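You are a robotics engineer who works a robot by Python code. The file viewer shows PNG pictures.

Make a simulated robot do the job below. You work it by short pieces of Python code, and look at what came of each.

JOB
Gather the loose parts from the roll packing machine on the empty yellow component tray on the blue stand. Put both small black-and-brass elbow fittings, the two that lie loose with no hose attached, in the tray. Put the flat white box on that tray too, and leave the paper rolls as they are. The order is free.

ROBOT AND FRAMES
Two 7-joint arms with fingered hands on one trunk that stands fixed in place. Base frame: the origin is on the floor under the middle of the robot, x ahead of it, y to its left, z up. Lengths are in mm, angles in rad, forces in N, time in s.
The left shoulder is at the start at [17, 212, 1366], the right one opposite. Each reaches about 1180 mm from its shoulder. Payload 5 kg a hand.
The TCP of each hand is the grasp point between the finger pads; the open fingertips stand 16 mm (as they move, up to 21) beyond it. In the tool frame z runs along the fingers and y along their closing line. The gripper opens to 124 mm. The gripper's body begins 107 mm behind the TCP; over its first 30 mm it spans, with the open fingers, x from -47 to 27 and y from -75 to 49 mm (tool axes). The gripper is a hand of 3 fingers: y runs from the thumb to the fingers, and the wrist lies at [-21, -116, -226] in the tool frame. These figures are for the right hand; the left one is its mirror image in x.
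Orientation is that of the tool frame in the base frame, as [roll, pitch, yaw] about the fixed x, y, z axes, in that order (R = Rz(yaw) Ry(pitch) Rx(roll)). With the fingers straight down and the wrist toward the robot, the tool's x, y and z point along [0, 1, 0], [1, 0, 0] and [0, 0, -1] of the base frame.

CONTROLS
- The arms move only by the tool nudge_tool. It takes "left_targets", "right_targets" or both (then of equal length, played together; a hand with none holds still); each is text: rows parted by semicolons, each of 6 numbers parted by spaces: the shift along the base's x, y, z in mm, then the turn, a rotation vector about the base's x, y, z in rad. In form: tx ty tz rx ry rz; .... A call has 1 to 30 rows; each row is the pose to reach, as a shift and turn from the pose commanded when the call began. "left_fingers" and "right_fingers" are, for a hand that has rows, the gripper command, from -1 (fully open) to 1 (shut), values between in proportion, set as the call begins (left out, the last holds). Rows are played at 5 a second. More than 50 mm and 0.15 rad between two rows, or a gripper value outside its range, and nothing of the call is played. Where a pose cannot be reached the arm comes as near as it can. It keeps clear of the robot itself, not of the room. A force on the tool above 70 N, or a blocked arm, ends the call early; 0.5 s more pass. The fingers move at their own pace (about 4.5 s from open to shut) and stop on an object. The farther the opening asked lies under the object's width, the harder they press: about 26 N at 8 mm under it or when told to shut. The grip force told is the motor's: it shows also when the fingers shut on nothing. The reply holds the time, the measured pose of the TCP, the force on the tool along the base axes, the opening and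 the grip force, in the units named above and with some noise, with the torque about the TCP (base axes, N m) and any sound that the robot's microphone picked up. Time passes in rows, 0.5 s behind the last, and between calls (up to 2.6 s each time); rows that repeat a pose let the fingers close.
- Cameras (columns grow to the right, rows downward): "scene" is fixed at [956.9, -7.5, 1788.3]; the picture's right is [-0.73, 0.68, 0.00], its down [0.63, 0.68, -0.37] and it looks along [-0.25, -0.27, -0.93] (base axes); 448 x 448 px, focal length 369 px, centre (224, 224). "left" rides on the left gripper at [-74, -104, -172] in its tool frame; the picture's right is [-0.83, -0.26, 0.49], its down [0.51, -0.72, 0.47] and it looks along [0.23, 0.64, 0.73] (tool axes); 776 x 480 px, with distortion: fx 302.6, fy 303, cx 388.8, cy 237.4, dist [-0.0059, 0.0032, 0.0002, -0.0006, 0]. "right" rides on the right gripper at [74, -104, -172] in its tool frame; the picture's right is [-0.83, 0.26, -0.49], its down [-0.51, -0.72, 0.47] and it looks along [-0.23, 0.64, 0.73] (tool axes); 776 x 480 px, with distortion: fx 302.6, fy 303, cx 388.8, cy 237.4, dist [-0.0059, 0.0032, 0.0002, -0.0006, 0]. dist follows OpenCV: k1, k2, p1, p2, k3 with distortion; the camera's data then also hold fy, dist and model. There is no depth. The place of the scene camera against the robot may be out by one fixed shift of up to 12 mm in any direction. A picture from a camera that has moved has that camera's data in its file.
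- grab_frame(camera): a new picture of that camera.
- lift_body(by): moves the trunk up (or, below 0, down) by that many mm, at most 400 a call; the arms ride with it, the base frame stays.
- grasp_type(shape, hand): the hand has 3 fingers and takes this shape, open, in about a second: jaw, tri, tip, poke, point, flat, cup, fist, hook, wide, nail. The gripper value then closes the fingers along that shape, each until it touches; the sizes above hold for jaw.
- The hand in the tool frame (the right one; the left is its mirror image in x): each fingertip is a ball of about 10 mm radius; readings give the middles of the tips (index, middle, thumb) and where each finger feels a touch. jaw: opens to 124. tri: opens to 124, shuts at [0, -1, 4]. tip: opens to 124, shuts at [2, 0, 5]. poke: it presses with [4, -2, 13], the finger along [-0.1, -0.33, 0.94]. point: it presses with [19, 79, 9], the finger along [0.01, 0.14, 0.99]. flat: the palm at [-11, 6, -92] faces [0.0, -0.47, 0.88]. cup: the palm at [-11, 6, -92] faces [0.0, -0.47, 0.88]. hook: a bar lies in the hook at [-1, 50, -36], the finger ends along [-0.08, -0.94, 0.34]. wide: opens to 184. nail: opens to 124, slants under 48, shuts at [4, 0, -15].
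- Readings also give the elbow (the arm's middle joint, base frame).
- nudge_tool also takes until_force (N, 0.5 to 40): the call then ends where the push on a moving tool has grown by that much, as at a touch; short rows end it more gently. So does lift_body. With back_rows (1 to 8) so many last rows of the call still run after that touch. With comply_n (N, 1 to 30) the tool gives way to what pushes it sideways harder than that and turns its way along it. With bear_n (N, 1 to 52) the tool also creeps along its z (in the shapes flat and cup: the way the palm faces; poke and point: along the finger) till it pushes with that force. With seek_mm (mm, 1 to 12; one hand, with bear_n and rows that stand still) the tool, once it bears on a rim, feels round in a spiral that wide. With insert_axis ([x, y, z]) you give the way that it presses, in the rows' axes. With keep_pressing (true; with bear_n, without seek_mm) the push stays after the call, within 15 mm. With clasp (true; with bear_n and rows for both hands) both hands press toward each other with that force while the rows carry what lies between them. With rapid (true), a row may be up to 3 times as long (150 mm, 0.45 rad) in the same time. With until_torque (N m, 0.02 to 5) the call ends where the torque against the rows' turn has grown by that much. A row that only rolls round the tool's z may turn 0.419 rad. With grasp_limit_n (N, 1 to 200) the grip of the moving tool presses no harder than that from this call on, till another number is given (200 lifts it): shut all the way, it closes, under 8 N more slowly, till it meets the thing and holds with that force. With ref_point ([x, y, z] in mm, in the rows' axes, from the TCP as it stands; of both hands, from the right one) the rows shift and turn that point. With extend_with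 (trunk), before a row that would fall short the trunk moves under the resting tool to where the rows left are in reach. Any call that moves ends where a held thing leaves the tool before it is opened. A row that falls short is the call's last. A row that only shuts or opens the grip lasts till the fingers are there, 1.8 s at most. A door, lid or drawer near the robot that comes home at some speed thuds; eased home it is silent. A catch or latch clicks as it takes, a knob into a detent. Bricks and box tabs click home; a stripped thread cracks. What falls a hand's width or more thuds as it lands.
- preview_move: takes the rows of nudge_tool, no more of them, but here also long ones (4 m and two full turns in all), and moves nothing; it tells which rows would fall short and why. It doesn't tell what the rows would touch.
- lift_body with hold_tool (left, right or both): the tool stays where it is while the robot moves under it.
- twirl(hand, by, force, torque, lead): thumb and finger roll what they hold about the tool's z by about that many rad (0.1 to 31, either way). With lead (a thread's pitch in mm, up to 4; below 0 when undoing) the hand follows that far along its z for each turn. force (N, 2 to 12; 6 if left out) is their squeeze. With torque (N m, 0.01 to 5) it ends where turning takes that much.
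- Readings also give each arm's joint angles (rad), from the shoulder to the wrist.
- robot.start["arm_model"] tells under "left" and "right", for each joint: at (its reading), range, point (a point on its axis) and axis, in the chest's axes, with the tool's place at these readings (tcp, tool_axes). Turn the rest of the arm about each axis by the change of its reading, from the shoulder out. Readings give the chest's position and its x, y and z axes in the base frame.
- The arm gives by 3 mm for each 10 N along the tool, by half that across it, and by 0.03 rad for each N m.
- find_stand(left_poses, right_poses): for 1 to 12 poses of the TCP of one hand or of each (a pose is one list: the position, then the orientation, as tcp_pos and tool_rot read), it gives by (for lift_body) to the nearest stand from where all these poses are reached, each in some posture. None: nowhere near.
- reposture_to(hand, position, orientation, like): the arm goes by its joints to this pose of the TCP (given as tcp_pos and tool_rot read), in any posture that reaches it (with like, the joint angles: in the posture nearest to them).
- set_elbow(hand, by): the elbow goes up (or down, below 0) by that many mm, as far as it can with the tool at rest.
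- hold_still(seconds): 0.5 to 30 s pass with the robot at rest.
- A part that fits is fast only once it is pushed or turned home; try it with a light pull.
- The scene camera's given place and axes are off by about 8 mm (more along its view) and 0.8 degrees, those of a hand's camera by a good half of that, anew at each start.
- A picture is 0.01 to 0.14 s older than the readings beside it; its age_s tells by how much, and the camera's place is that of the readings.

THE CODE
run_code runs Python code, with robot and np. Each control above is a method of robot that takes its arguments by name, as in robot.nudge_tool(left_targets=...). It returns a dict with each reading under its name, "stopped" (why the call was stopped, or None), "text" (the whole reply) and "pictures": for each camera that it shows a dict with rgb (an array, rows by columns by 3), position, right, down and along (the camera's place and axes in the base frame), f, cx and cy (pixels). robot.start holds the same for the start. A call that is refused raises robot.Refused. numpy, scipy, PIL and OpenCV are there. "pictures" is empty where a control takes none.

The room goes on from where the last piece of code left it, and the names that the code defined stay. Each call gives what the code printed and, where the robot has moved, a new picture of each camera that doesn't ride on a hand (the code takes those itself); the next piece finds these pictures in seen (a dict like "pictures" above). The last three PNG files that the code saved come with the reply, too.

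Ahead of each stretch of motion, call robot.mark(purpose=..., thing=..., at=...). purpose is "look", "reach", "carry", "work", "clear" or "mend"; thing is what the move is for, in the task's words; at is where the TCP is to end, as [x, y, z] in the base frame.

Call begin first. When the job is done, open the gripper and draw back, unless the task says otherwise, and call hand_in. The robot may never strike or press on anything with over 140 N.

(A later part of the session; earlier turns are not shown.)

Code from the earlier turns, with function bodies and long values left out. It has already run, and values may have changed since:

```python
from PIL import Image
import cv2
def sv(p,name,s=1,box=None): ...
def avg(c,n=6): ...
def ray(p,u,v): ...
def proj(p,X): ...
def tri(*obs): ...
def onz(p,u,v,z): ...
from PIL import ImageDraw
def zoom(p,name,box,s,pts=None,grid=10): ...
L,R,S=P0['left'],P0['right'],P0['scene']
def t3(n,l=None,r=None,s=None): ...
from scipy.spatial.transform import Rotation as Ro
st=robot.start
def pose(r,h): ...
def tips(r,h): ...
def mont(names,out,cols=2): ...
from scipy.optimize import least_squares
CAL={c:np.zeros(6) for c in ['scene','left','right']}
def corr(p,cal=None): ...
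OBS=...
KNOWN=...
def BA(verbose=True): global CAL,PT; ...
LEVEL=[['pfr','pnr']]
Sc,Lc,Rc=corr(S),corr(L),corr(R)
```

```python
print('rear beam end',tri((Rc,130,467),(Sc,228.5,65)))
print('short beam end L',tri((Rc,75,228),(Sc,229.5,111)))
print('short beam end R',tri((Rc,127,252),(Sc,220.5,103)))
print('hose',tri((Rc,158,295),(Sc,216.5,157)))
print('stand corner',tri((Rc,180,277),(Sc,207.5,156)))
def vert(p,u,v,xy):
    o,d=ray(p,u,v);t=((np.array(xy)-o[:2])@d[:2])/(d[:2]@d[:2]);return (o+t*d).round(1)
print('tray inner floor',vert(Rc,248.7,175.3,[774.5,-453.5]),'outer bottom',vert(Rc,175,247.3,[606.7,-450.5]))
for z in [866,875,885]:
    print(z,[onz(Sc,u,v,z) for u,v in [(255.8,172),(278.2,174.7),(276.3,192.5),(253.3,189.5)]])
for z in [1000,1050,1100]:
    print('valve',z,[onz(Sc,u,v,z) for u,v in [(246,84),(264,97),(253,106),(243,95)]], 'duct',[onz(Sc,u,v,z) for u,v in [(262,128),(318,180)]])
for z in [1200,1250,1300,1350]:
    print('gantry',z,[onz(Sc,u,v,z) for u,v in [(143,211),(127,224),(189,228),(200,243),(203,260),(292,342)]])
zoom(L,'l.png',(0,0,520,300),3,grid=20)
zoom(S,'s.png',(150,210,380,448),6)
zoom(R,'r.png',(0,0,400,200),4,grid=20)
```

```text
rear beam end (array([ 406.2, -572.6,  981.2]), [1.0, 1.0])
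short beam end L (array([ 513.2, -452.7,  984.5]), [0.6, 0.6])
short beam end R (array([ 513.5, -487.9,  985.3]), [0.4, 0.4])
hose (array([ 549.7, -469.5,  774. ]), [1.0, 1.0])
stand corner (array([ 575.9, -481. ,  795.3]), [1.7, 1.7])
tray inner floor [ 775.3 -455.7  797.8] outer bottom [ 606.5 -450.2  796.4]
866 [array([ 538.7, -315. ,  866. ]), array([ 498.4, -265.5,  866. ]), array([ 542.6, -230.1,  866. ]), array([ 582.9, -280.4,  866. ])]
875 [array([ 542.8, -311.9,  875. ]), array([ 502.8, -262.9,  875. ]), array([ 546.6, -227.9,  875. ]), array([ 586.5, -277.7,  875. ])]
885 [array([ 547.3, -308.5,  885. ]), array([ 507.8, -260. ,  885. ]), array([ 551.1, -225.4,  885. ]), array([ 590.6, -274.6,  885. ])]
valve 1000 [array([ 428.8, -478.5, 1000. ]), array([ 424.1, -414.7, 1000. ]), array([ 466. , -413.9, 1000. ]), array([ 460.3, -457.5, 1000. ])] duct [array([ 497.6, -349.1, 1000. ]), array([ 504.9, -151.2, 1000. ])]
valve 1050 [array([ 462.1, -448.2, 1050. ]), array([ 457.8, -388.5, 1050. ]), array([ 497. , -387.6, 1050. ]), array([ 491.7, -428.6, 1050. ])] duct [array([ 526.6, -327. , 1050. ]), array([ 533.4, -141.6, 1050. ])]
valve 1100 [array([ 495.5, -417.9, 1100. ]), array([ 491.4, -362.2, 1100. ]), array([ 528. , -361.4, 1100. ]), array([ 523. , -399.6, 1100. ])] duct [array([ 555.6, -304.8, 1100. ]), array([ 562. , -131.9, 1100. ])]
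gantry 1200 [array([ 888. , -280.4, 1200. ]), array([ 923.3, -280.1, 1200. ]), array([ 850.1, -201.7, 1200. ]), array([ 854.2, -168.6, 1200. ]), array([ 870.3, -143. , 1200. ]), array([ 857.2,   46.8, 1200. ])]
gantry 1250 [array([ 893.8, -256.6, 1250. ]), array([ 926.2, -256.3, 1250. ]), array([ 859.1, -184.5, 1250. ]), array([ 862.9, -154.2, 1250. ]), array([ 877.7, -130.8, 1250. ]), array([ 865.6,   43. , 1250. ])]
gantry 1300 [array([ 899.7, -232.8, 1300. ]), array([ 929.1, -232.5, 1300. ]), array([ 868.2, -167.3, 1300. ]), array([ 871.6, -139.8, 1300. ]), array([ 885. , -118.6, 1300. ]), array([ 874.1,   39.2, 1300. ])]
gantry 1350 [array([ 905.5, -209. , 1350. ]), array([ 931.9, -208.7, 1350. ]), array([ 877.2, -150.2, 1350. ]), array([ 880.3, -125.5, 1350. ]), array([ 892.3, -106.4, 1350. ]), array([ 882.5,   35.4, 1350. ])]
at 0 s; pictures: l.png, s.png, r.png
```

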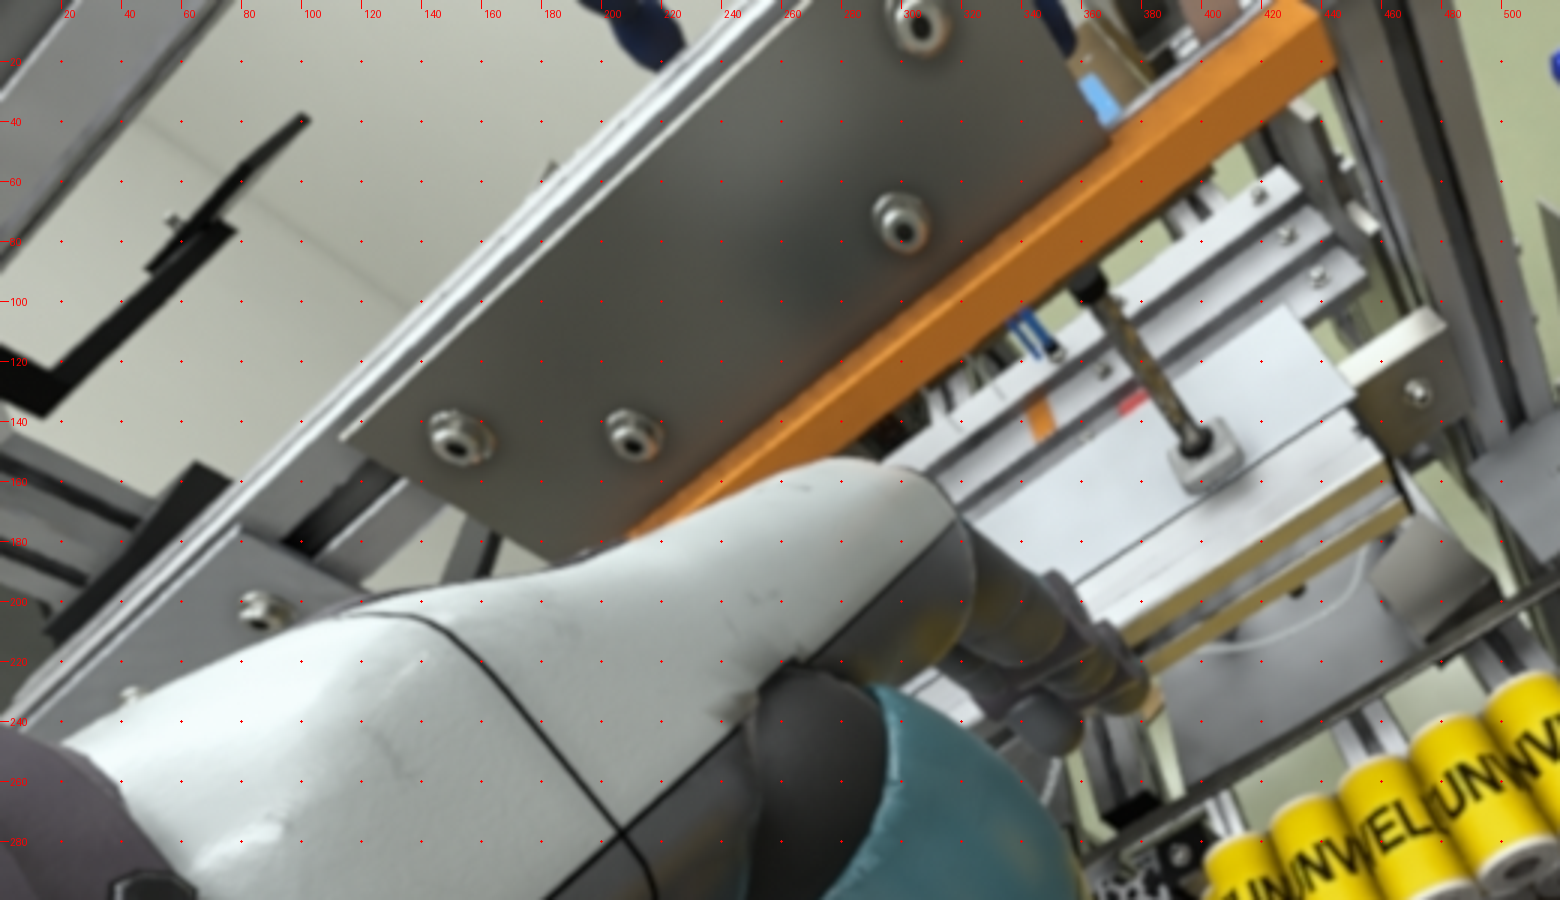

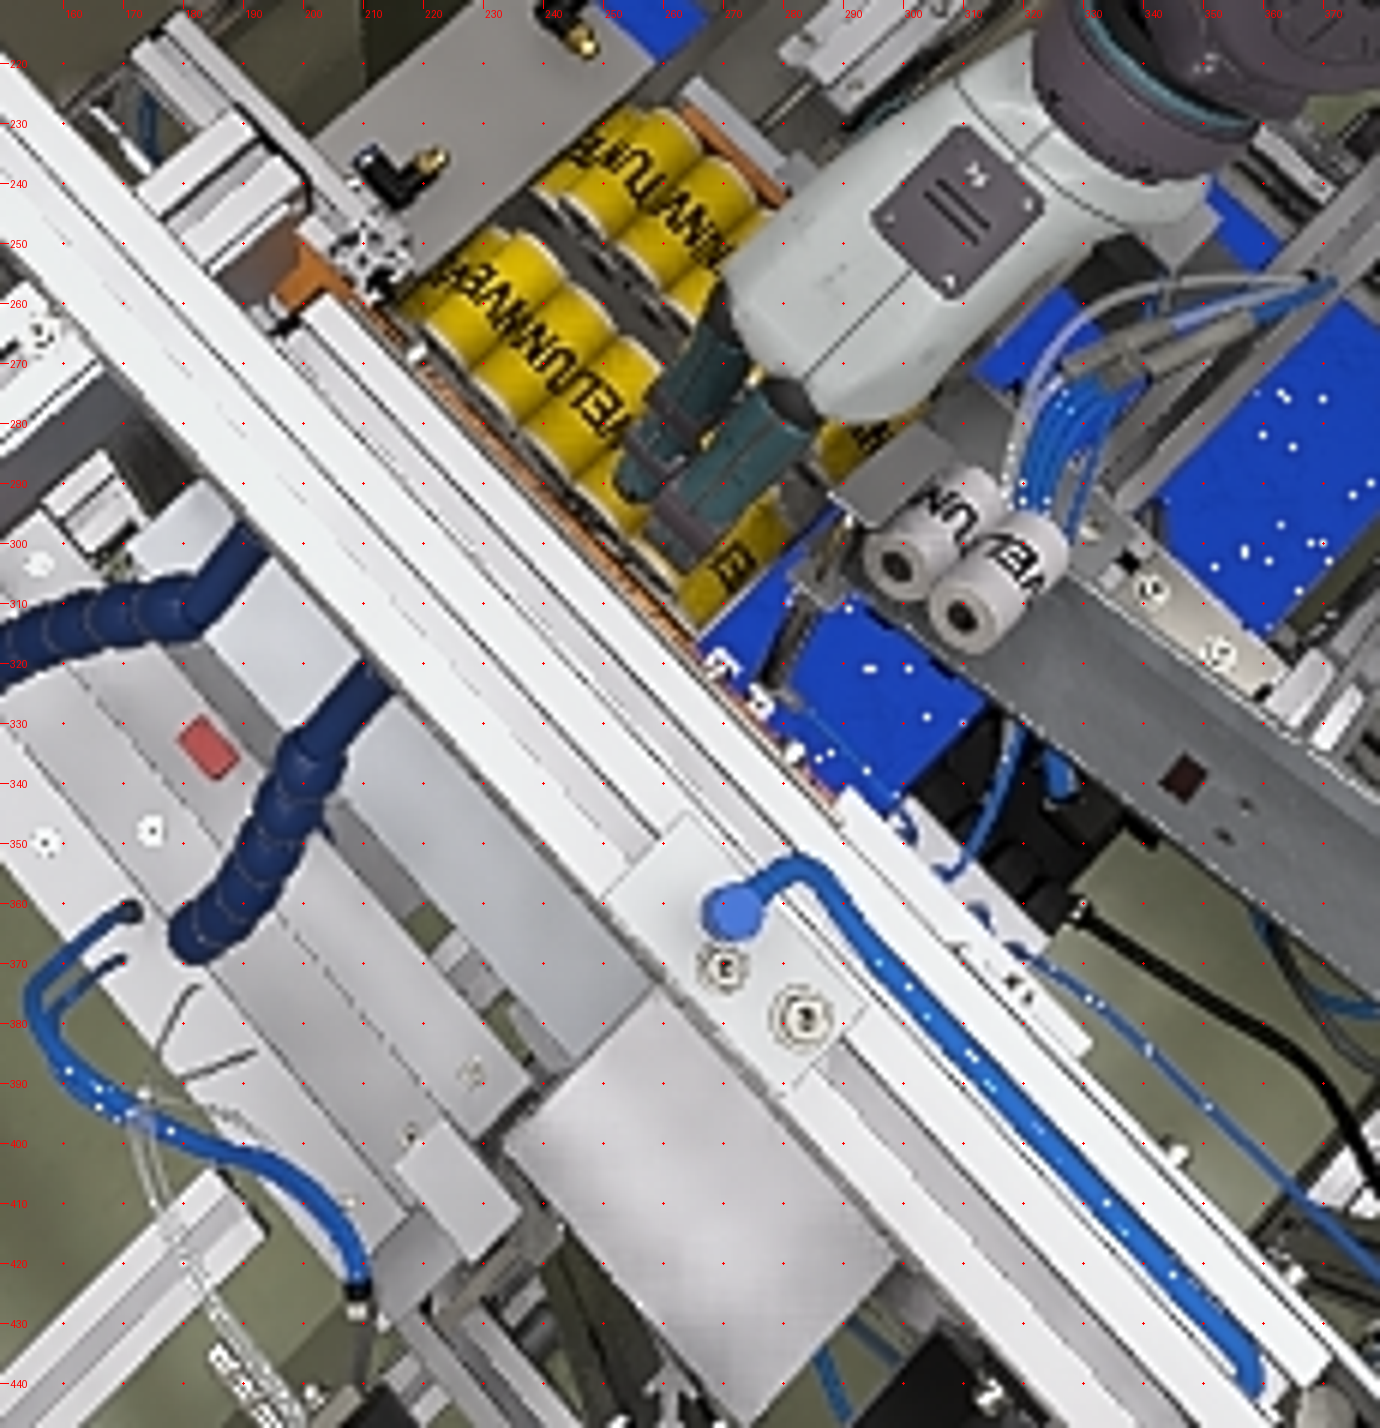

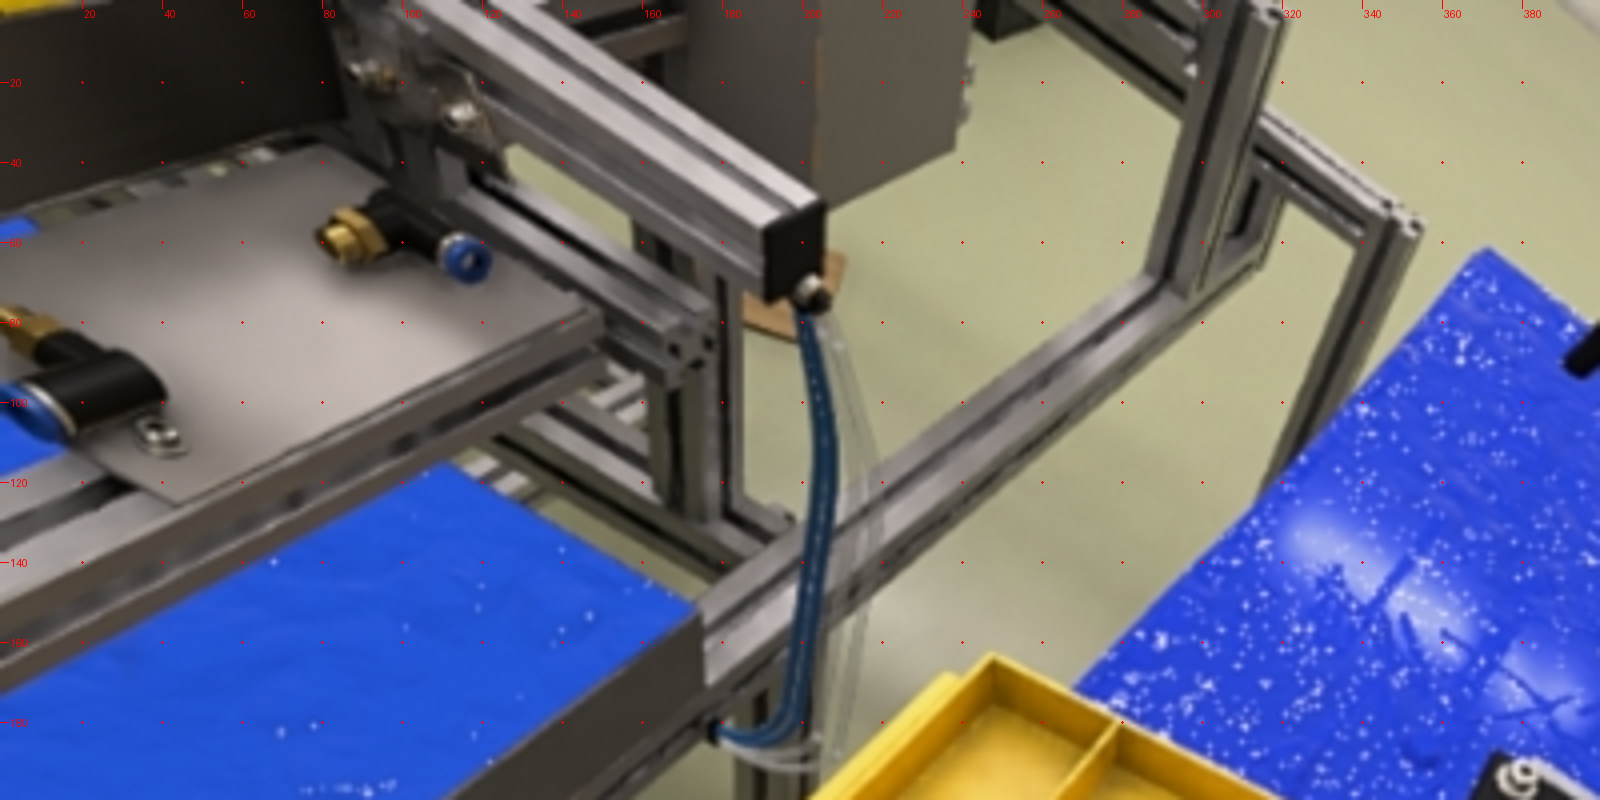

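```python
print('plate left',onz(Rc,79,36,865.5),onz(Rc,9,58,865.5))
for z in [900,910,920,930,940]:
    print(z,'L',onz(Lc,566,261,z),onz(Lc,674,394.5,z),onz(Lc,723,455,z),'S',onz(Sc,219,255,z),onz(Sc,259,220.5,z),'R',onz(Rc,0,4,z),onz(Rc,25,0,z))
def ortho(p,z,xr,yr,s,name,pts=None):
    xs=np.arange(xr[1],xr[0],-1/s);ys=np.arange(yr[1],yr[0],-1/s)
    X,Y=np.meshgrid(xs,ys,indexing='ij')
    W=np.stack([X.ravel(),Y.ravel(),np.full(X.size,z)],1)-p['position']
    c=np.stack([W@p['right'],W@p['down'],W@p['along']],1);x=c[:,0]/c[:,2];y=c[:,1]/c[:,2]
    k1,k2,p1,p2,k3=p.get('dist',np.zeros(5));r2=x*x+y*y;g=1+k1*r2+k2*r2*r2
    u=(x*g+2*p1*x*y+p2*(r2+2*x*x))*p['f']+p['cx'];v=(y*g+p1*(r2+2*y*y)+2*p2*x*y)*p.get('fy',p['f'])+p['cy']
    im=Image.fromarray(cv2.remap(p['rgb'],u.reshape(X.shape).astype('f'),v.reshape(X.shape).astype('f'),cv2.INTER_CUBIC))
    d=ImageDraw.Draw(im)
    for x in range(xr[0]//10*10+10,xr[1],10):
        d.text((2,(xr[1]-x)*s-5),str(x),fill='red')
        for y in range(yr[0]//10*10+10,yr[1],10):
            U,V=(yr[1]-y)*s,(xr[1]-x)*s;d.ellipse([U-1,V-1,U+1,V+1],fill='red')
    for y in range(yr[0]//10*10+10,yr[1],10): d.text(((yr[1]-y)*s-12,2),str(y),fill='red')
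    if pts is not None:
        for q in pts:
            U,V=(yr[1]-q[1])*s,(xr[1]-q[0])*s;r=(q[2] if len(q)>2 else .5)*s;d.ellipse([U-r,V-r,U+r,V+r],outline='lime')
    im.save(name)
ortho(Lc,874.5,(720,800),(-285,-205),6,'a.png');ortho(Sc,874.5,(720,800),(-285,-205),6,'b.png');ortho(Rc,874.5,(720,800),(-285,-205),6,'c.png')
ortho(Lc,874.5,(610,690),(-285,-205),6,'d.png');ortho(Sc,874.5,(610,690),(-285,-205),6,'e.png');ortho(Rc,874.5,(610,690),(-285,-205),6,'f.png')
mont(['a.png','b.png','c.png','d.png','e.png','f.png'],'m.png',3)
import os
for n in 'abcdef': os.remove(n+'.png')
```

```text
plate left [ 780.5 -195.2  865.5] [ 691.9 -195.5  865.5]
900 L [ 765.7 -197.4  900. ] [ 635.1 -196.4  900. ] [ 596.7 -196.   900. ] S [ 788.2 -198.6  900. ] [ 648.9 -196.1  900. ] R [ 726.3 -167.7  900. ] [ 752.1 -168.8  900. ]
910 L [ 761.6 -195.3  910. ] [ 635.  -194.4  910. ] [ 597.8 -194.   910. ] S [ 790.1 -196.3  910. ] [ 652.3 -193.8  910. ] R [ 717.7 -179.9  910. ] [ 742.8 -181.   910. ]
920 L [ 757.5 -193.3  920. ] [ 634.9 -192.4  920. ] [ 598.8 -192.   920. ] S [ 792.  -194.1  920. ] [ 655.8 -191.6  920. ] R [ 709.2 -192.1  920. ] [ 733.5 -193.2  920. ]
930 L [ 753.5 -191.2  930. ] [ 634.7 -190.3  930. ] [ 599.8 -189.9  930. ] S [ 793.9 -191.8  930. ] [ 659.2 -189.4  930. ] R [ 700.6 -204.4  930. ] [ 724.1 -205.4  930. ]
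940 L [ 749.4 -189.1  940. ] [ 634.6 -188.3  940. ] [ 600.9 -187.9  940. ] S [ 795.8 -189.6  940. ] [ 662.7 -187.2  940. ] R [ 692.  -216.6  940. ] [ 714.8 -217.6  940. ]
at 0 s; pictures: m.png
```

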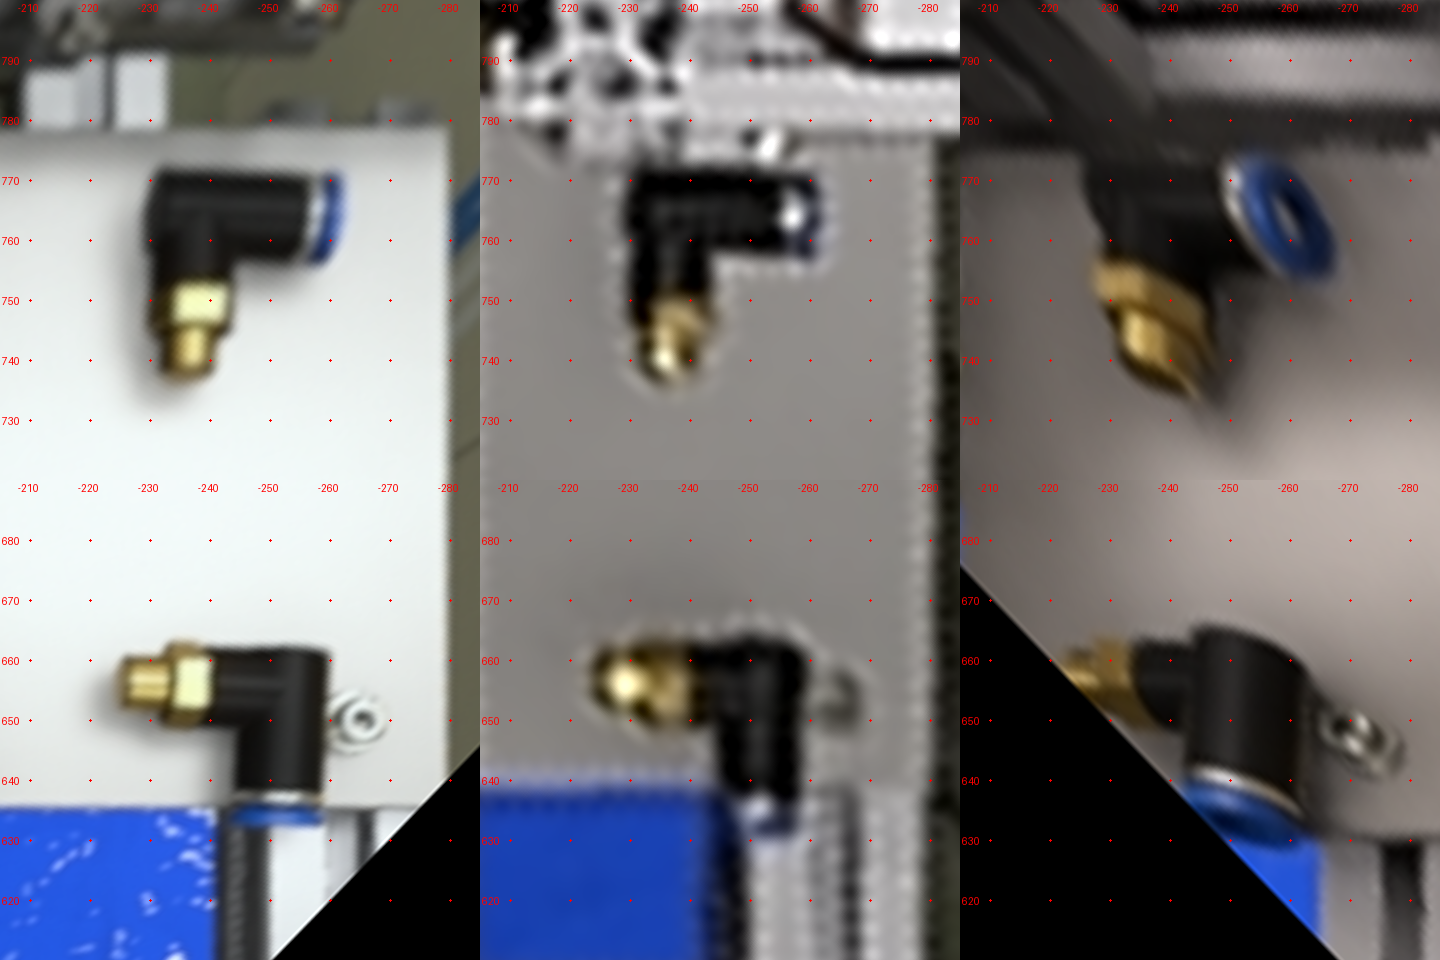

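```python
p0,M0=pose(st,'right')
for n,r_,s_ in [('PIP',(417,196),(155,44.5)),('DIP',(402,213),(153,56)),('thIP',(360,395),(191,25.5))]:
    X,e=tri((Rc,)+r_,(Sc,)+s_);print(n,((X-p0)@M0).round(1),e)
RD=np.array([[0,1,0],[1,0,0],[0,0,-1.]]).T
def ori(yaw=0,tilt=0,lean=0):
    # yaw about base z; tilt about tool x; lean about tool y (deg)
    return Ro.from_euler('z',yaw,degrees=True).as_matrix()@RD@Ro.from_euler('x',tilt,degrees=True).as_matrix()@Ro.from_euler('y',lean,degrees=True).as_matrix()
AM=st['arm_model']
def fk(h,q,r=None):
    r=r or st;m=AM[h];T=np.eye(4);pts=[];axs=[]
    for i in range(7):
        a=np.array(m['axis'][i]);c=np.array(m['point'][i])
        pts.append(T[:3,:3]@c+T[:3,3]);axs.append(T[:3,:3]@a)
        Rr=Ro.from_rotvec(a/np.linalg.norm(a)*(q[i]-m['at'][i])).as_matrix();D=np.eye(4);D[:3,:3]=Rr;D[:3,3]=c-Rr@c;T=T@D
    pts.append(T[:3,:3]@m['tcp']+T[:3,3]);Mt=T[:3,:3]@np.array(m['tool_axes']).T
    C=np.array(r['chest axes']).T;o=np.array(r['chest position'])
    return np.array(pts)@C.T+o,C@Mt,np.array(axs)@C.T
print(fk('right',st['right_joint angles'])[0].round(0));print(fk('left',st['left_joint angles'])[0].round(0))
CMD={'right':(p0.copy(),M0.copy())}
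def row(h,p,M):
    a,A=CMD[h];return ' '.join('%.2f'%v for v in np.array(p)-a)+' '+' '.join('%.4f'%v for v in Ro.from_matrix(M@A.T).as_rotvec())
r=robot.preview_move(right_targets=';'.join([row('right',[590,-520,1075],ori()),row('right',[648,-252,980],ori()),row('right',[648,-252,880],ori())]))
print(r)
r=robot.preview_move(right_targets=';'.join([row('right',[700,-560,950],ori(30)),row('right',[730,-260,1000],ori(90,0,-15)),row('right',[764,-245,880],ori(90,0,-15))]))
print(r)
print(ori(90,0,-15).round(2))
```

```text
PIP [ 24.8  53.1 -44.9] [1.5, 1.5]
DIP [ 20.9  63.4 -14.2] [1.1, 1.1]
thIP [ 13.9 -67.5 -21.9] [0.1, 0.1]
[[  17. -128. 1366.]
 [  17. -212. 1366.]
 [  -4. -346. 1320.]
 [ -19. -667. 1217.]
 [ 123. -696. 1237.]
 [ 416. -686. 1300.]
 [ 449. -686. 1256.]
 [ 532. -665. 1074.]]
[[  17.  128. 1366.]
 [  17.  212. 1366.]
 [ 124.  243. 1276.]
 [ 394.  291. 1080.]
 [ 487.  191. 1130.]
 [ 622.  -32. 1280.]
 [ 655.  -32. 1236.]
 [ 738.  -53. 1054.]]
{'stopped': None, 'text': 'every row is in reach\nright fingertips at the last pose, as now bent (base frame): [[718.0, -243.0, 876.0], [719.0, -268.0, 875.0], [575.0, -252.0, 878.0]]', 'every row is in reach': '', 'right fingertips at the last pose, as now bent (base frame)': [[718.0, -243.0, 876.0], [719.0, -268.0, 875.0], [575.0, -252.0, 878.0]], 'pictures': {}}
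{'stopped': None, 'text': 'every row is in reach\nright fingertips at the last pose, as now bent (base frame): [[756.0, -174.0, 874.0], [780.0, -173.0, 879.0], [764.0, -317.0, 878.0]]', 'every row is in reach': '', 'right fingertips at the last pose, as now bent (base frame)': [[756.0, -174.0, 874.0], [780.0, -173.0, 879.0], [764.0, -317.0, 878.0]], 'pictures': {}}
[[-0.97  0.    0.26]
 [ 0.    1.   -0.  ]
 [-0.26  0.   -0.97]]
at 0 s; pictures: scene
```

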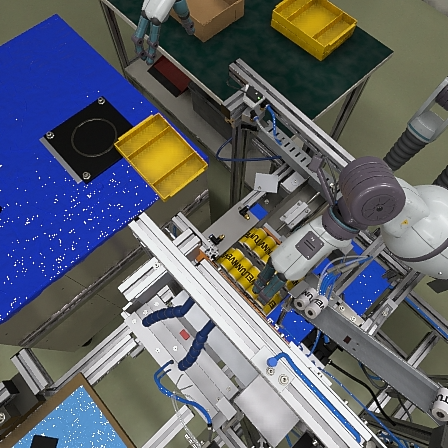

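```python
from scipy.spatial.transform import Slerp
from scipy.interpolate import CubicSpline, PchipInterpolator
def ik(h,q,p,M,r=None):
    q=np.array(q,float);lim=np.array(AM[h]['range'])
    for it in range(40):
        pts,Mt,ax=fk(h,q,r);e=np.r_[(p-pts[-1])/1000,Ro.from_matrix(M@Mt.T).as_rotvec()]
        if np.abs(e).max()<2e-4:break
        J=np.array([np.r_[np.cross(ax[i],pts[-1]-pts[i])/1000,ax[i]] for i in range(7)]).T
        q=np.clip(q+J.T@np.linalg.solve(J@J.T+1e-5*np.eye(6),e),lim[:,0],lim[:,1])
    return q
def sim(h,q,wps,r=None):
    pts,M,_=fk(h,q,r);p=pts[-1]
    for P_,M_ in wps:
        sl=Slerp([0,1],Ro.from_matrix([M,M_]))
        for t in np.linspace(0,1,15)[1:]: q=ik(h,q,p+(np.array(P_)-p)*t,sl(t).as_matrix(),r)
        p,M=np.array(P_,float),M_;pts,_,_=fk(h,q,r)
        w,e=pts[5],pts[4];t=(390-e[0])/(w[0]-e[0])
        print(P_,'q',q.round(2),'elb',pts[3].round(0),'wr',w.round(0),'over beam',(e+(w-e)*t).round(0),'cam',(p+M@[74,-104,-172]).round(0))
    return q
sim('right',st['right_joint angles'],[([590,-520,1075],ori()),([648,-252,980],ori()),([648,-252,880],ori()),([660,-280,960],ori()),([735,-560,900],ori()),([735,-580,830],ori()),([720,-500,950],ori(30)),([730,-260,980],ori(90,0,-15)),([764,-245,880],ori(90,0,-15)),([720,-300,950],ori(90,0,-15)),([735,-540,830],ori(90,0,-15)),([650,-400,1000],ori(40)),([545,-270,880],ori(39,-15)),([600,-270,980],ori(0)),([545,-270,880],ori(-51,0))])
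print(ori(0,-15).round(2))
```

```text
[590, -520, 1075] q [-0.13  1.72  0.07  1.98  1.22 -0.72  0.65] elb [  73. -685. 1423.] wr [ 474. -541. 1301.] over beam [ 390. -580. 1328.] cam [ 486. -446. 1247.]
[648, -252, 980] q [-0.97  2.28  0.65  2.04  0.7  -0.77  1.64] elb [ 327. -562. 1472.] wr [ 532. -273. 1206.] over beam [ 390. -525. 1423.] cam [ 544. -178. 1152.]
[648, -252, 880] q [-1.15  2.35  0.62  1.94  0.48 -0.73  1.84] elb [ 366. -537. 1421.] wr [ 532. -273. 1106.] over beam [ 390. -569. 1432.] cam [ 544. -178. 1052.]
[660, -280, 960] q [-0.94  2.31  0.54  1.98  0.66 -0.67  1.7 ] elb [ 334. -553. 1484.] wr [ 544. -301. 1186.] over beam [ 390. -533. 1441.] cam [ 556. -206. 1132.]
[735, -560, 900] q [-0.98  2.32  0.19  1.42  0.84 -0.01  1.46] elb [ 334. -559. 1464.] wr [ 619. -581. 1126.] over beam [ 390. -585. 1429.] cam [ 631. -486. 1072.]
[735, -580, 830] q [-1.15  2.27  0.34  1.28  0.81  0.01  1.41] elb [ 335. -569. 1408.] wr [ 630. -601. 1080.] over beam [ 390. -598. 1375.] cam [ 631. -506. 1002.]
[720, -500, 950] q [-0.87  2.4   0.06  1.44  0.64  0.36  1.34] elb [ 343. -533. 1510.] wr [ 630. -576. 1176.] over beam [ 390. -559. 1492.] cam [ 593. -488. 1122.]
[730, -260, 980] q [-0.92  2.57  0.32  1.53  0.29  0.55  0.86] elb [ 396. -463. 1521.] wr [ 692. -376. 1203.] over beam [ 390. -495. 1574.] cam [ 614. -364. 1127.]
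[764, -245, 880] q [-1.15  2.57  0.48  1.32  0.2   0.54  0.88] elb [ 423. -459. 1432.] wr [ 731. -373. 1124.] over beam [ 390. -503. 1511.] cam [ 648. -349. 1027.]
[720, -300, 950] q [-0.98  2.47  0.38  1.5   0.15  0.56  0.89] elb [ 381. -500. 1487.] wr [ 682. -416. 1173.] over beam [ 390. -529. 1518.] cam [ 604. -404. 1097.]
[735, -540, 830] q [-1.15  2.53  0.01  0.9   0.71  1.07  0.43] elb [ 408. -485. 1424.] wr [ 728. -656. 1170.] over beam [ 390. -483. 1483.] cam [ 619. -644.  977.]
[650, -400, 1000] q [-0.67  2.57 -0.12  1.77  1.07  0.39  0.89] elb [ 341. -476. 1602.] wr [ 575. -491. 1226.] over beam [ 390. -495. 1573.] cam [ 523. -410. 1172.]
[545, -270, 880] q [-1.15  2.01  0.52  2.06 -0.66 -0.28  2.09] elb [ 237. -638. 1387.] wr [ 428. -394. 1070.] over beam [ 390. -455. 1141.] cam [ 386. -304. 1019.]
[600, -270, 980] q [-0.72  2.54  0.2   2.15  0.39 -0.6   2.22] elb [ 352. -476. 1586.] wr [ 484. -291. 1206.] over beam [ 390. -480. 1569.] cam [ 496. -196. 1152.]
[545, -270, 880] q [-1.09  2.57  0.49  2.13  0.83 -1.23  2.71] elb [ 418. -458. 1459.] wr [ 456. -193. 1106.] over beam [  390. -5500.  7804.] cam [ 537. -143. 1052.]
[[ 0.    0.97  0.26]
 [ 1.    0.    0.  ]
 [ 0.    0.26 -0.97]]
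at 0 s; pictures: none, as the robot has not moved
```

```python
LAST=dict(st)
def show(r,h='right'):
    global LAST
    LAST.update({k:v for k,v in r.items() if k!='pictures'})
    print('stopped:',r['stopped'])
    print('\n'.join(l for l in r['text'].split('\n') if not l.startswith('left_' if h=='right' else 'right_')))
def gv(w): return float(np.clip(1-2*w/124,-1,1))
def plan(h,wps,v=42,w=0.12,nmin=2):
    a,A=CMD[h];Ps=np.array([a]+[np.array(p,float) for p,_ in wps]);Ms=[A]+[M for _,M in wps]
    rv=np.array([Ro.from_matrix(M@A.T).as_rotvec() for M in Ms])
    d=np.maximum(np.linalg.norm(np.diff(Ps,axis=0),axis=1)/v,np.linalg.norm(np.diff(rv,axis=0),axis=1)/w)+1e-3
    s=np.r_[0,np.cumsum(d)];F=PchipInterpolator(s,np.c_[Ps,rv])
    ss=np.linspace(0,s[-1],400);Y=F(ss);dd=np.maximum(np.linalg.norm(np.diff(Y[:,:3],axis=0),axis=1)/v,np.linalg.norm(np.diff(Y[:,3:],axis=0),axis=1)/w)+1e-9
    c=np.r_[0,np.cumsum(dd)];n=max(nmin,int(np.ceil(c[-1]+2)))
    sp=np.minimum(1,np.minimum((np.arange(n)+1)/3,(n-np.arange(n))/3));t=np.cumsum(sp)/sp.sum()*c[-1]
    Y=F(np.interp(t,c,ss))
    return [(y[:3],Ro.from_rotvec(y[3:]).as_matrix()@A) for y in Y]
def go(wps,h='right',width=None,v=42,w=0.12,hold=0,nmin=2,**kw):
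    rows=plan(h,wps,v,w,nmin);rows+=[rows[-1]]*hold
    a={h+'_targets':';'.join(row(h,p,M) for p,M in rows)}
    if width is not None:a[h+'_fingers']=gv(width)
    r=robot.nudge_tool(**a,**kw);show(r,h)
    CMD[h]=pose(r,h) if (r['stopped'] or 'bear_n' in kw) else rows[-1]
    return r
def snap(n=4):
    d={}
    for c in ['scene','left','right']:
        d[c]=avg(c,n);d[c]['cam']=c
    return d['scene'],d['left'],d['right']
robot.mark(purpose='reach',thing='nearer black-and-brass elbow fitting',at=[648,-254,882])
show(robot.grasp_type(shape='tip',hand='right'))
r=go([([587,-515,1075],ori())],width=46)
S1,L1,R1=snap()
sv(R1,'r.png',2)
```

```text
stopped: None
time_s: 0.9
right_tcp_pos: [532.3, -664.0, 1074.8]
right_tool_rot: [3.142, -0.001, 1.57]
right_ft_force: [0.0, 0.1, -0.1]
right_ft_torque: [0.0, 0.03, 0.01]
right_gripper_width: 118.8
right_finger_force: 0.0
right_shape: tip
right_fingertips: [[0.9, 66.7, 4.2], [-13.2, -4.4, -50.8], [0.2, -71.7, 1.9]]
right_joint angles: [-0.25, 1.21, 0.6, 1.817, 1.258, -1.138, 0.038]
right_elbow: [-18.7, -667.5, 1216.9]
trunk travel left (down, up): [-549.0, 15.0]
chest position: [-2.6, -0.2, 1369.6]
chest axes: [[0.9837, 0.0, -0.1796], [0.0, 1.0, 0.0], [0.1796, 0.0, 0.9837]]
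stopped: None
time_s: 2.6
right_tcp_pos: [587.0, -514.4, 1075.1]
right_tool_rot: [-3.138, 0.004, 1.572]
right_ft_force: [0.3, 1.3, 0.2]
right_ft_torque: [-0.05, 0.03, 0.0]
right_gripper_width: 50.0
right_finger_force: 12.1
right_shape: tip
right_fingertips: [[1.1, 32.2, 4.6], [-13.4, -3.7, -57.2], [-0.1, -38.0, 3.7]]
right_joint angles: [-0.176, 1.669, 0.141, 1.99, 1.19, -0.78, 0.637]
right_elbow: [67.5, -688.4, 1403.1]
right joints allow a turn about the tool's z of: [2.793, -3.316]
trunk travel left (down, up): [-549.0, 15.0]
chest position: [-2.8, 0.5, 1371.1]
chest axes: [[0.9842, 0.0, -0.1772], [-0.0001, 1.0, -0.0005], [0.1772, 0.0005, 0.9842]]
at 3 s; pictures: scene, r.png
```

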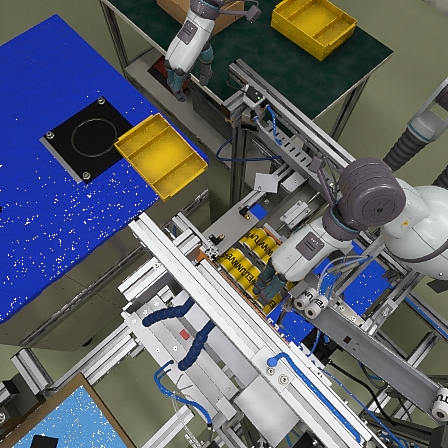

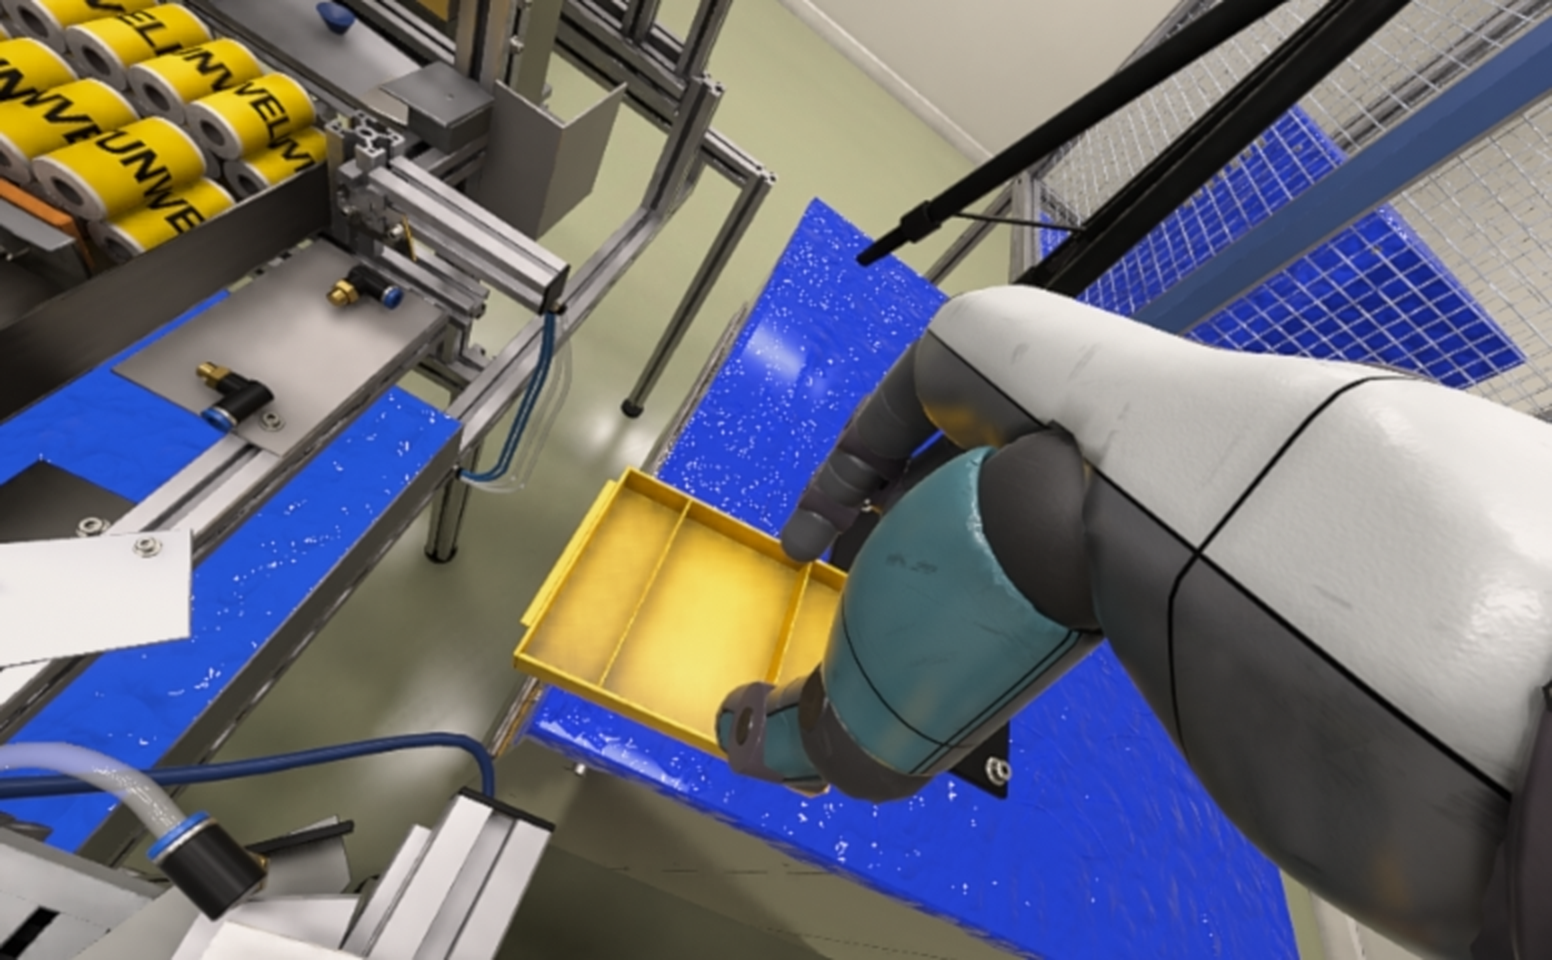

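```python
zoom(R1,'r.png',(0,210,160,360),8)
zoom(R1,'r2.png',(0,0,330,240),4)
zoom(L1,'l.png',(380,340,776,480),4)
R1c=corr(R1)
print(tri((R1c,95.5,264.5),(Sc,253.3,189.5)),tri((R1c,95,318),(Sc,255.8,172)),tri((R1c,73.5,272.5),(Sc,259,187)))
print(proj(R1c,[PT['screw'],PT['pnr'],PT['Ablue'],PT['Bblue'],PT['t_fl']]))
```

```text
(array([ 583.1, -280.7,  865.8]), [0.4, 0.4]) (array([ 539.9, -315.6,  866.5]), [1.2, 1.2]) (array([ 567.5, -274.4,  869.3]), [0.5, 0.5])
[[134.19092029 210.29739673]
 [138.85377097 229.16479742]
 [195.90719074 150.2693468 ]
 [105.24426055 210.91581555]
 [312.03639812 232.96315124]]
at 3 s; pictures: r.png, r2.png, l.png
```

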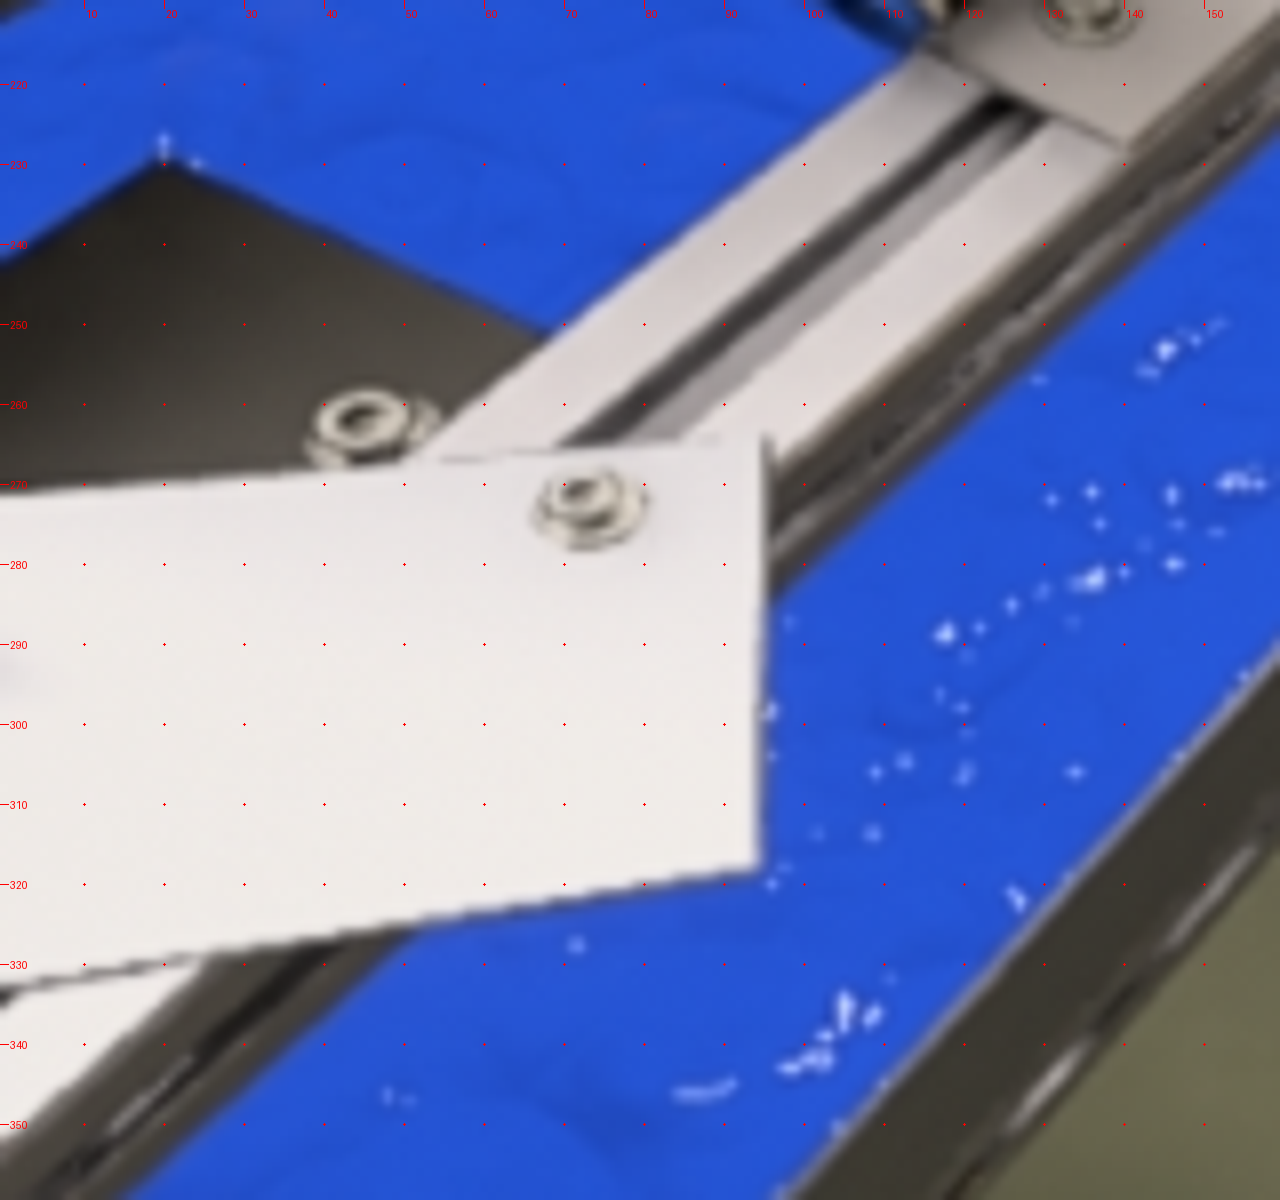

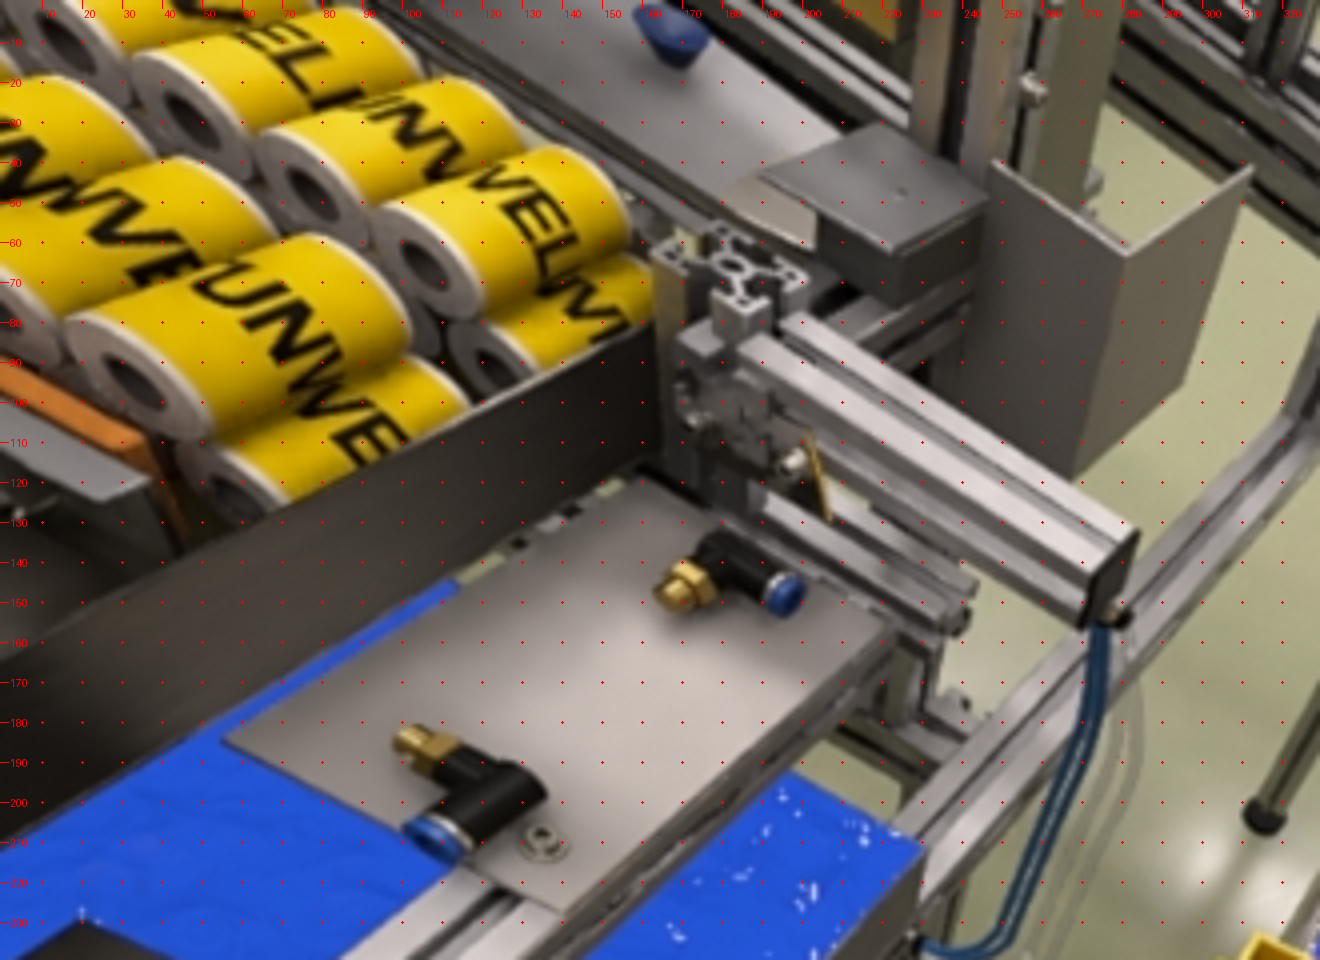

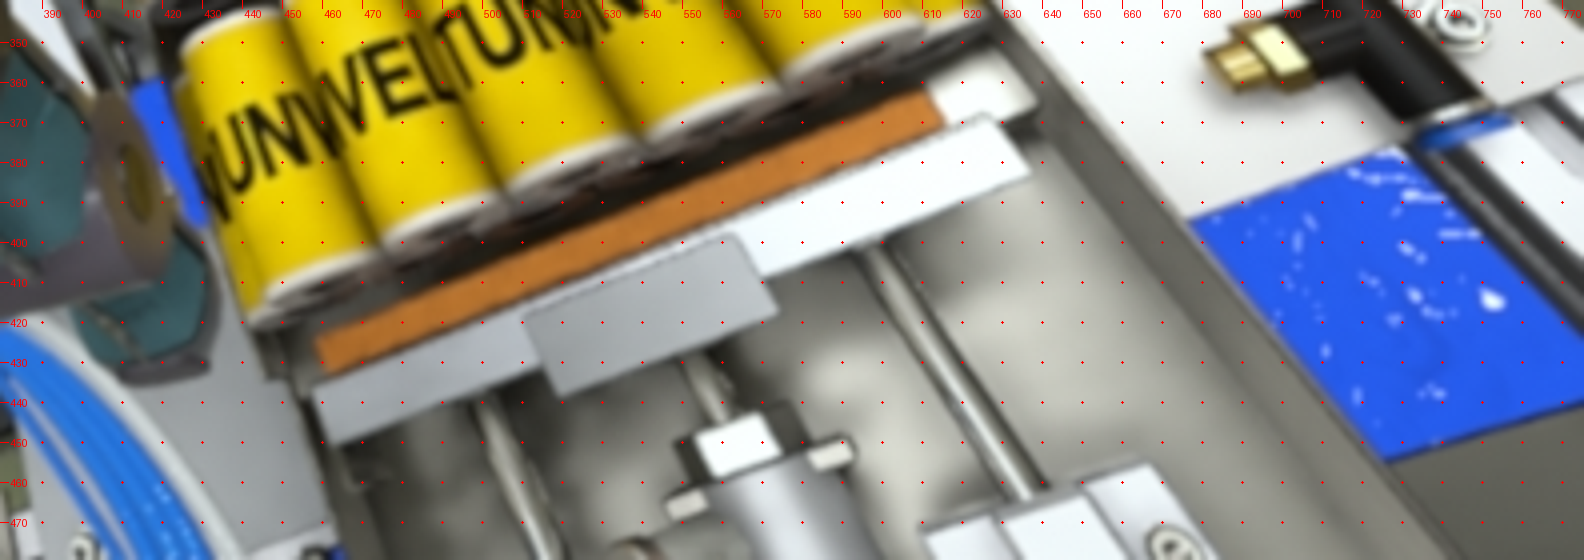

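```python
zoom(L1,'l.png',(80,280,480,480),4,grid=20)
zoom(S1,'s.png',(270,120,448,320),7,grid=20)
zoom(S1,'s2.png',(0,300,320,448),5,grid=20)
```

```text
at 3 s; pictures: l.png, s.png, s2.png
```

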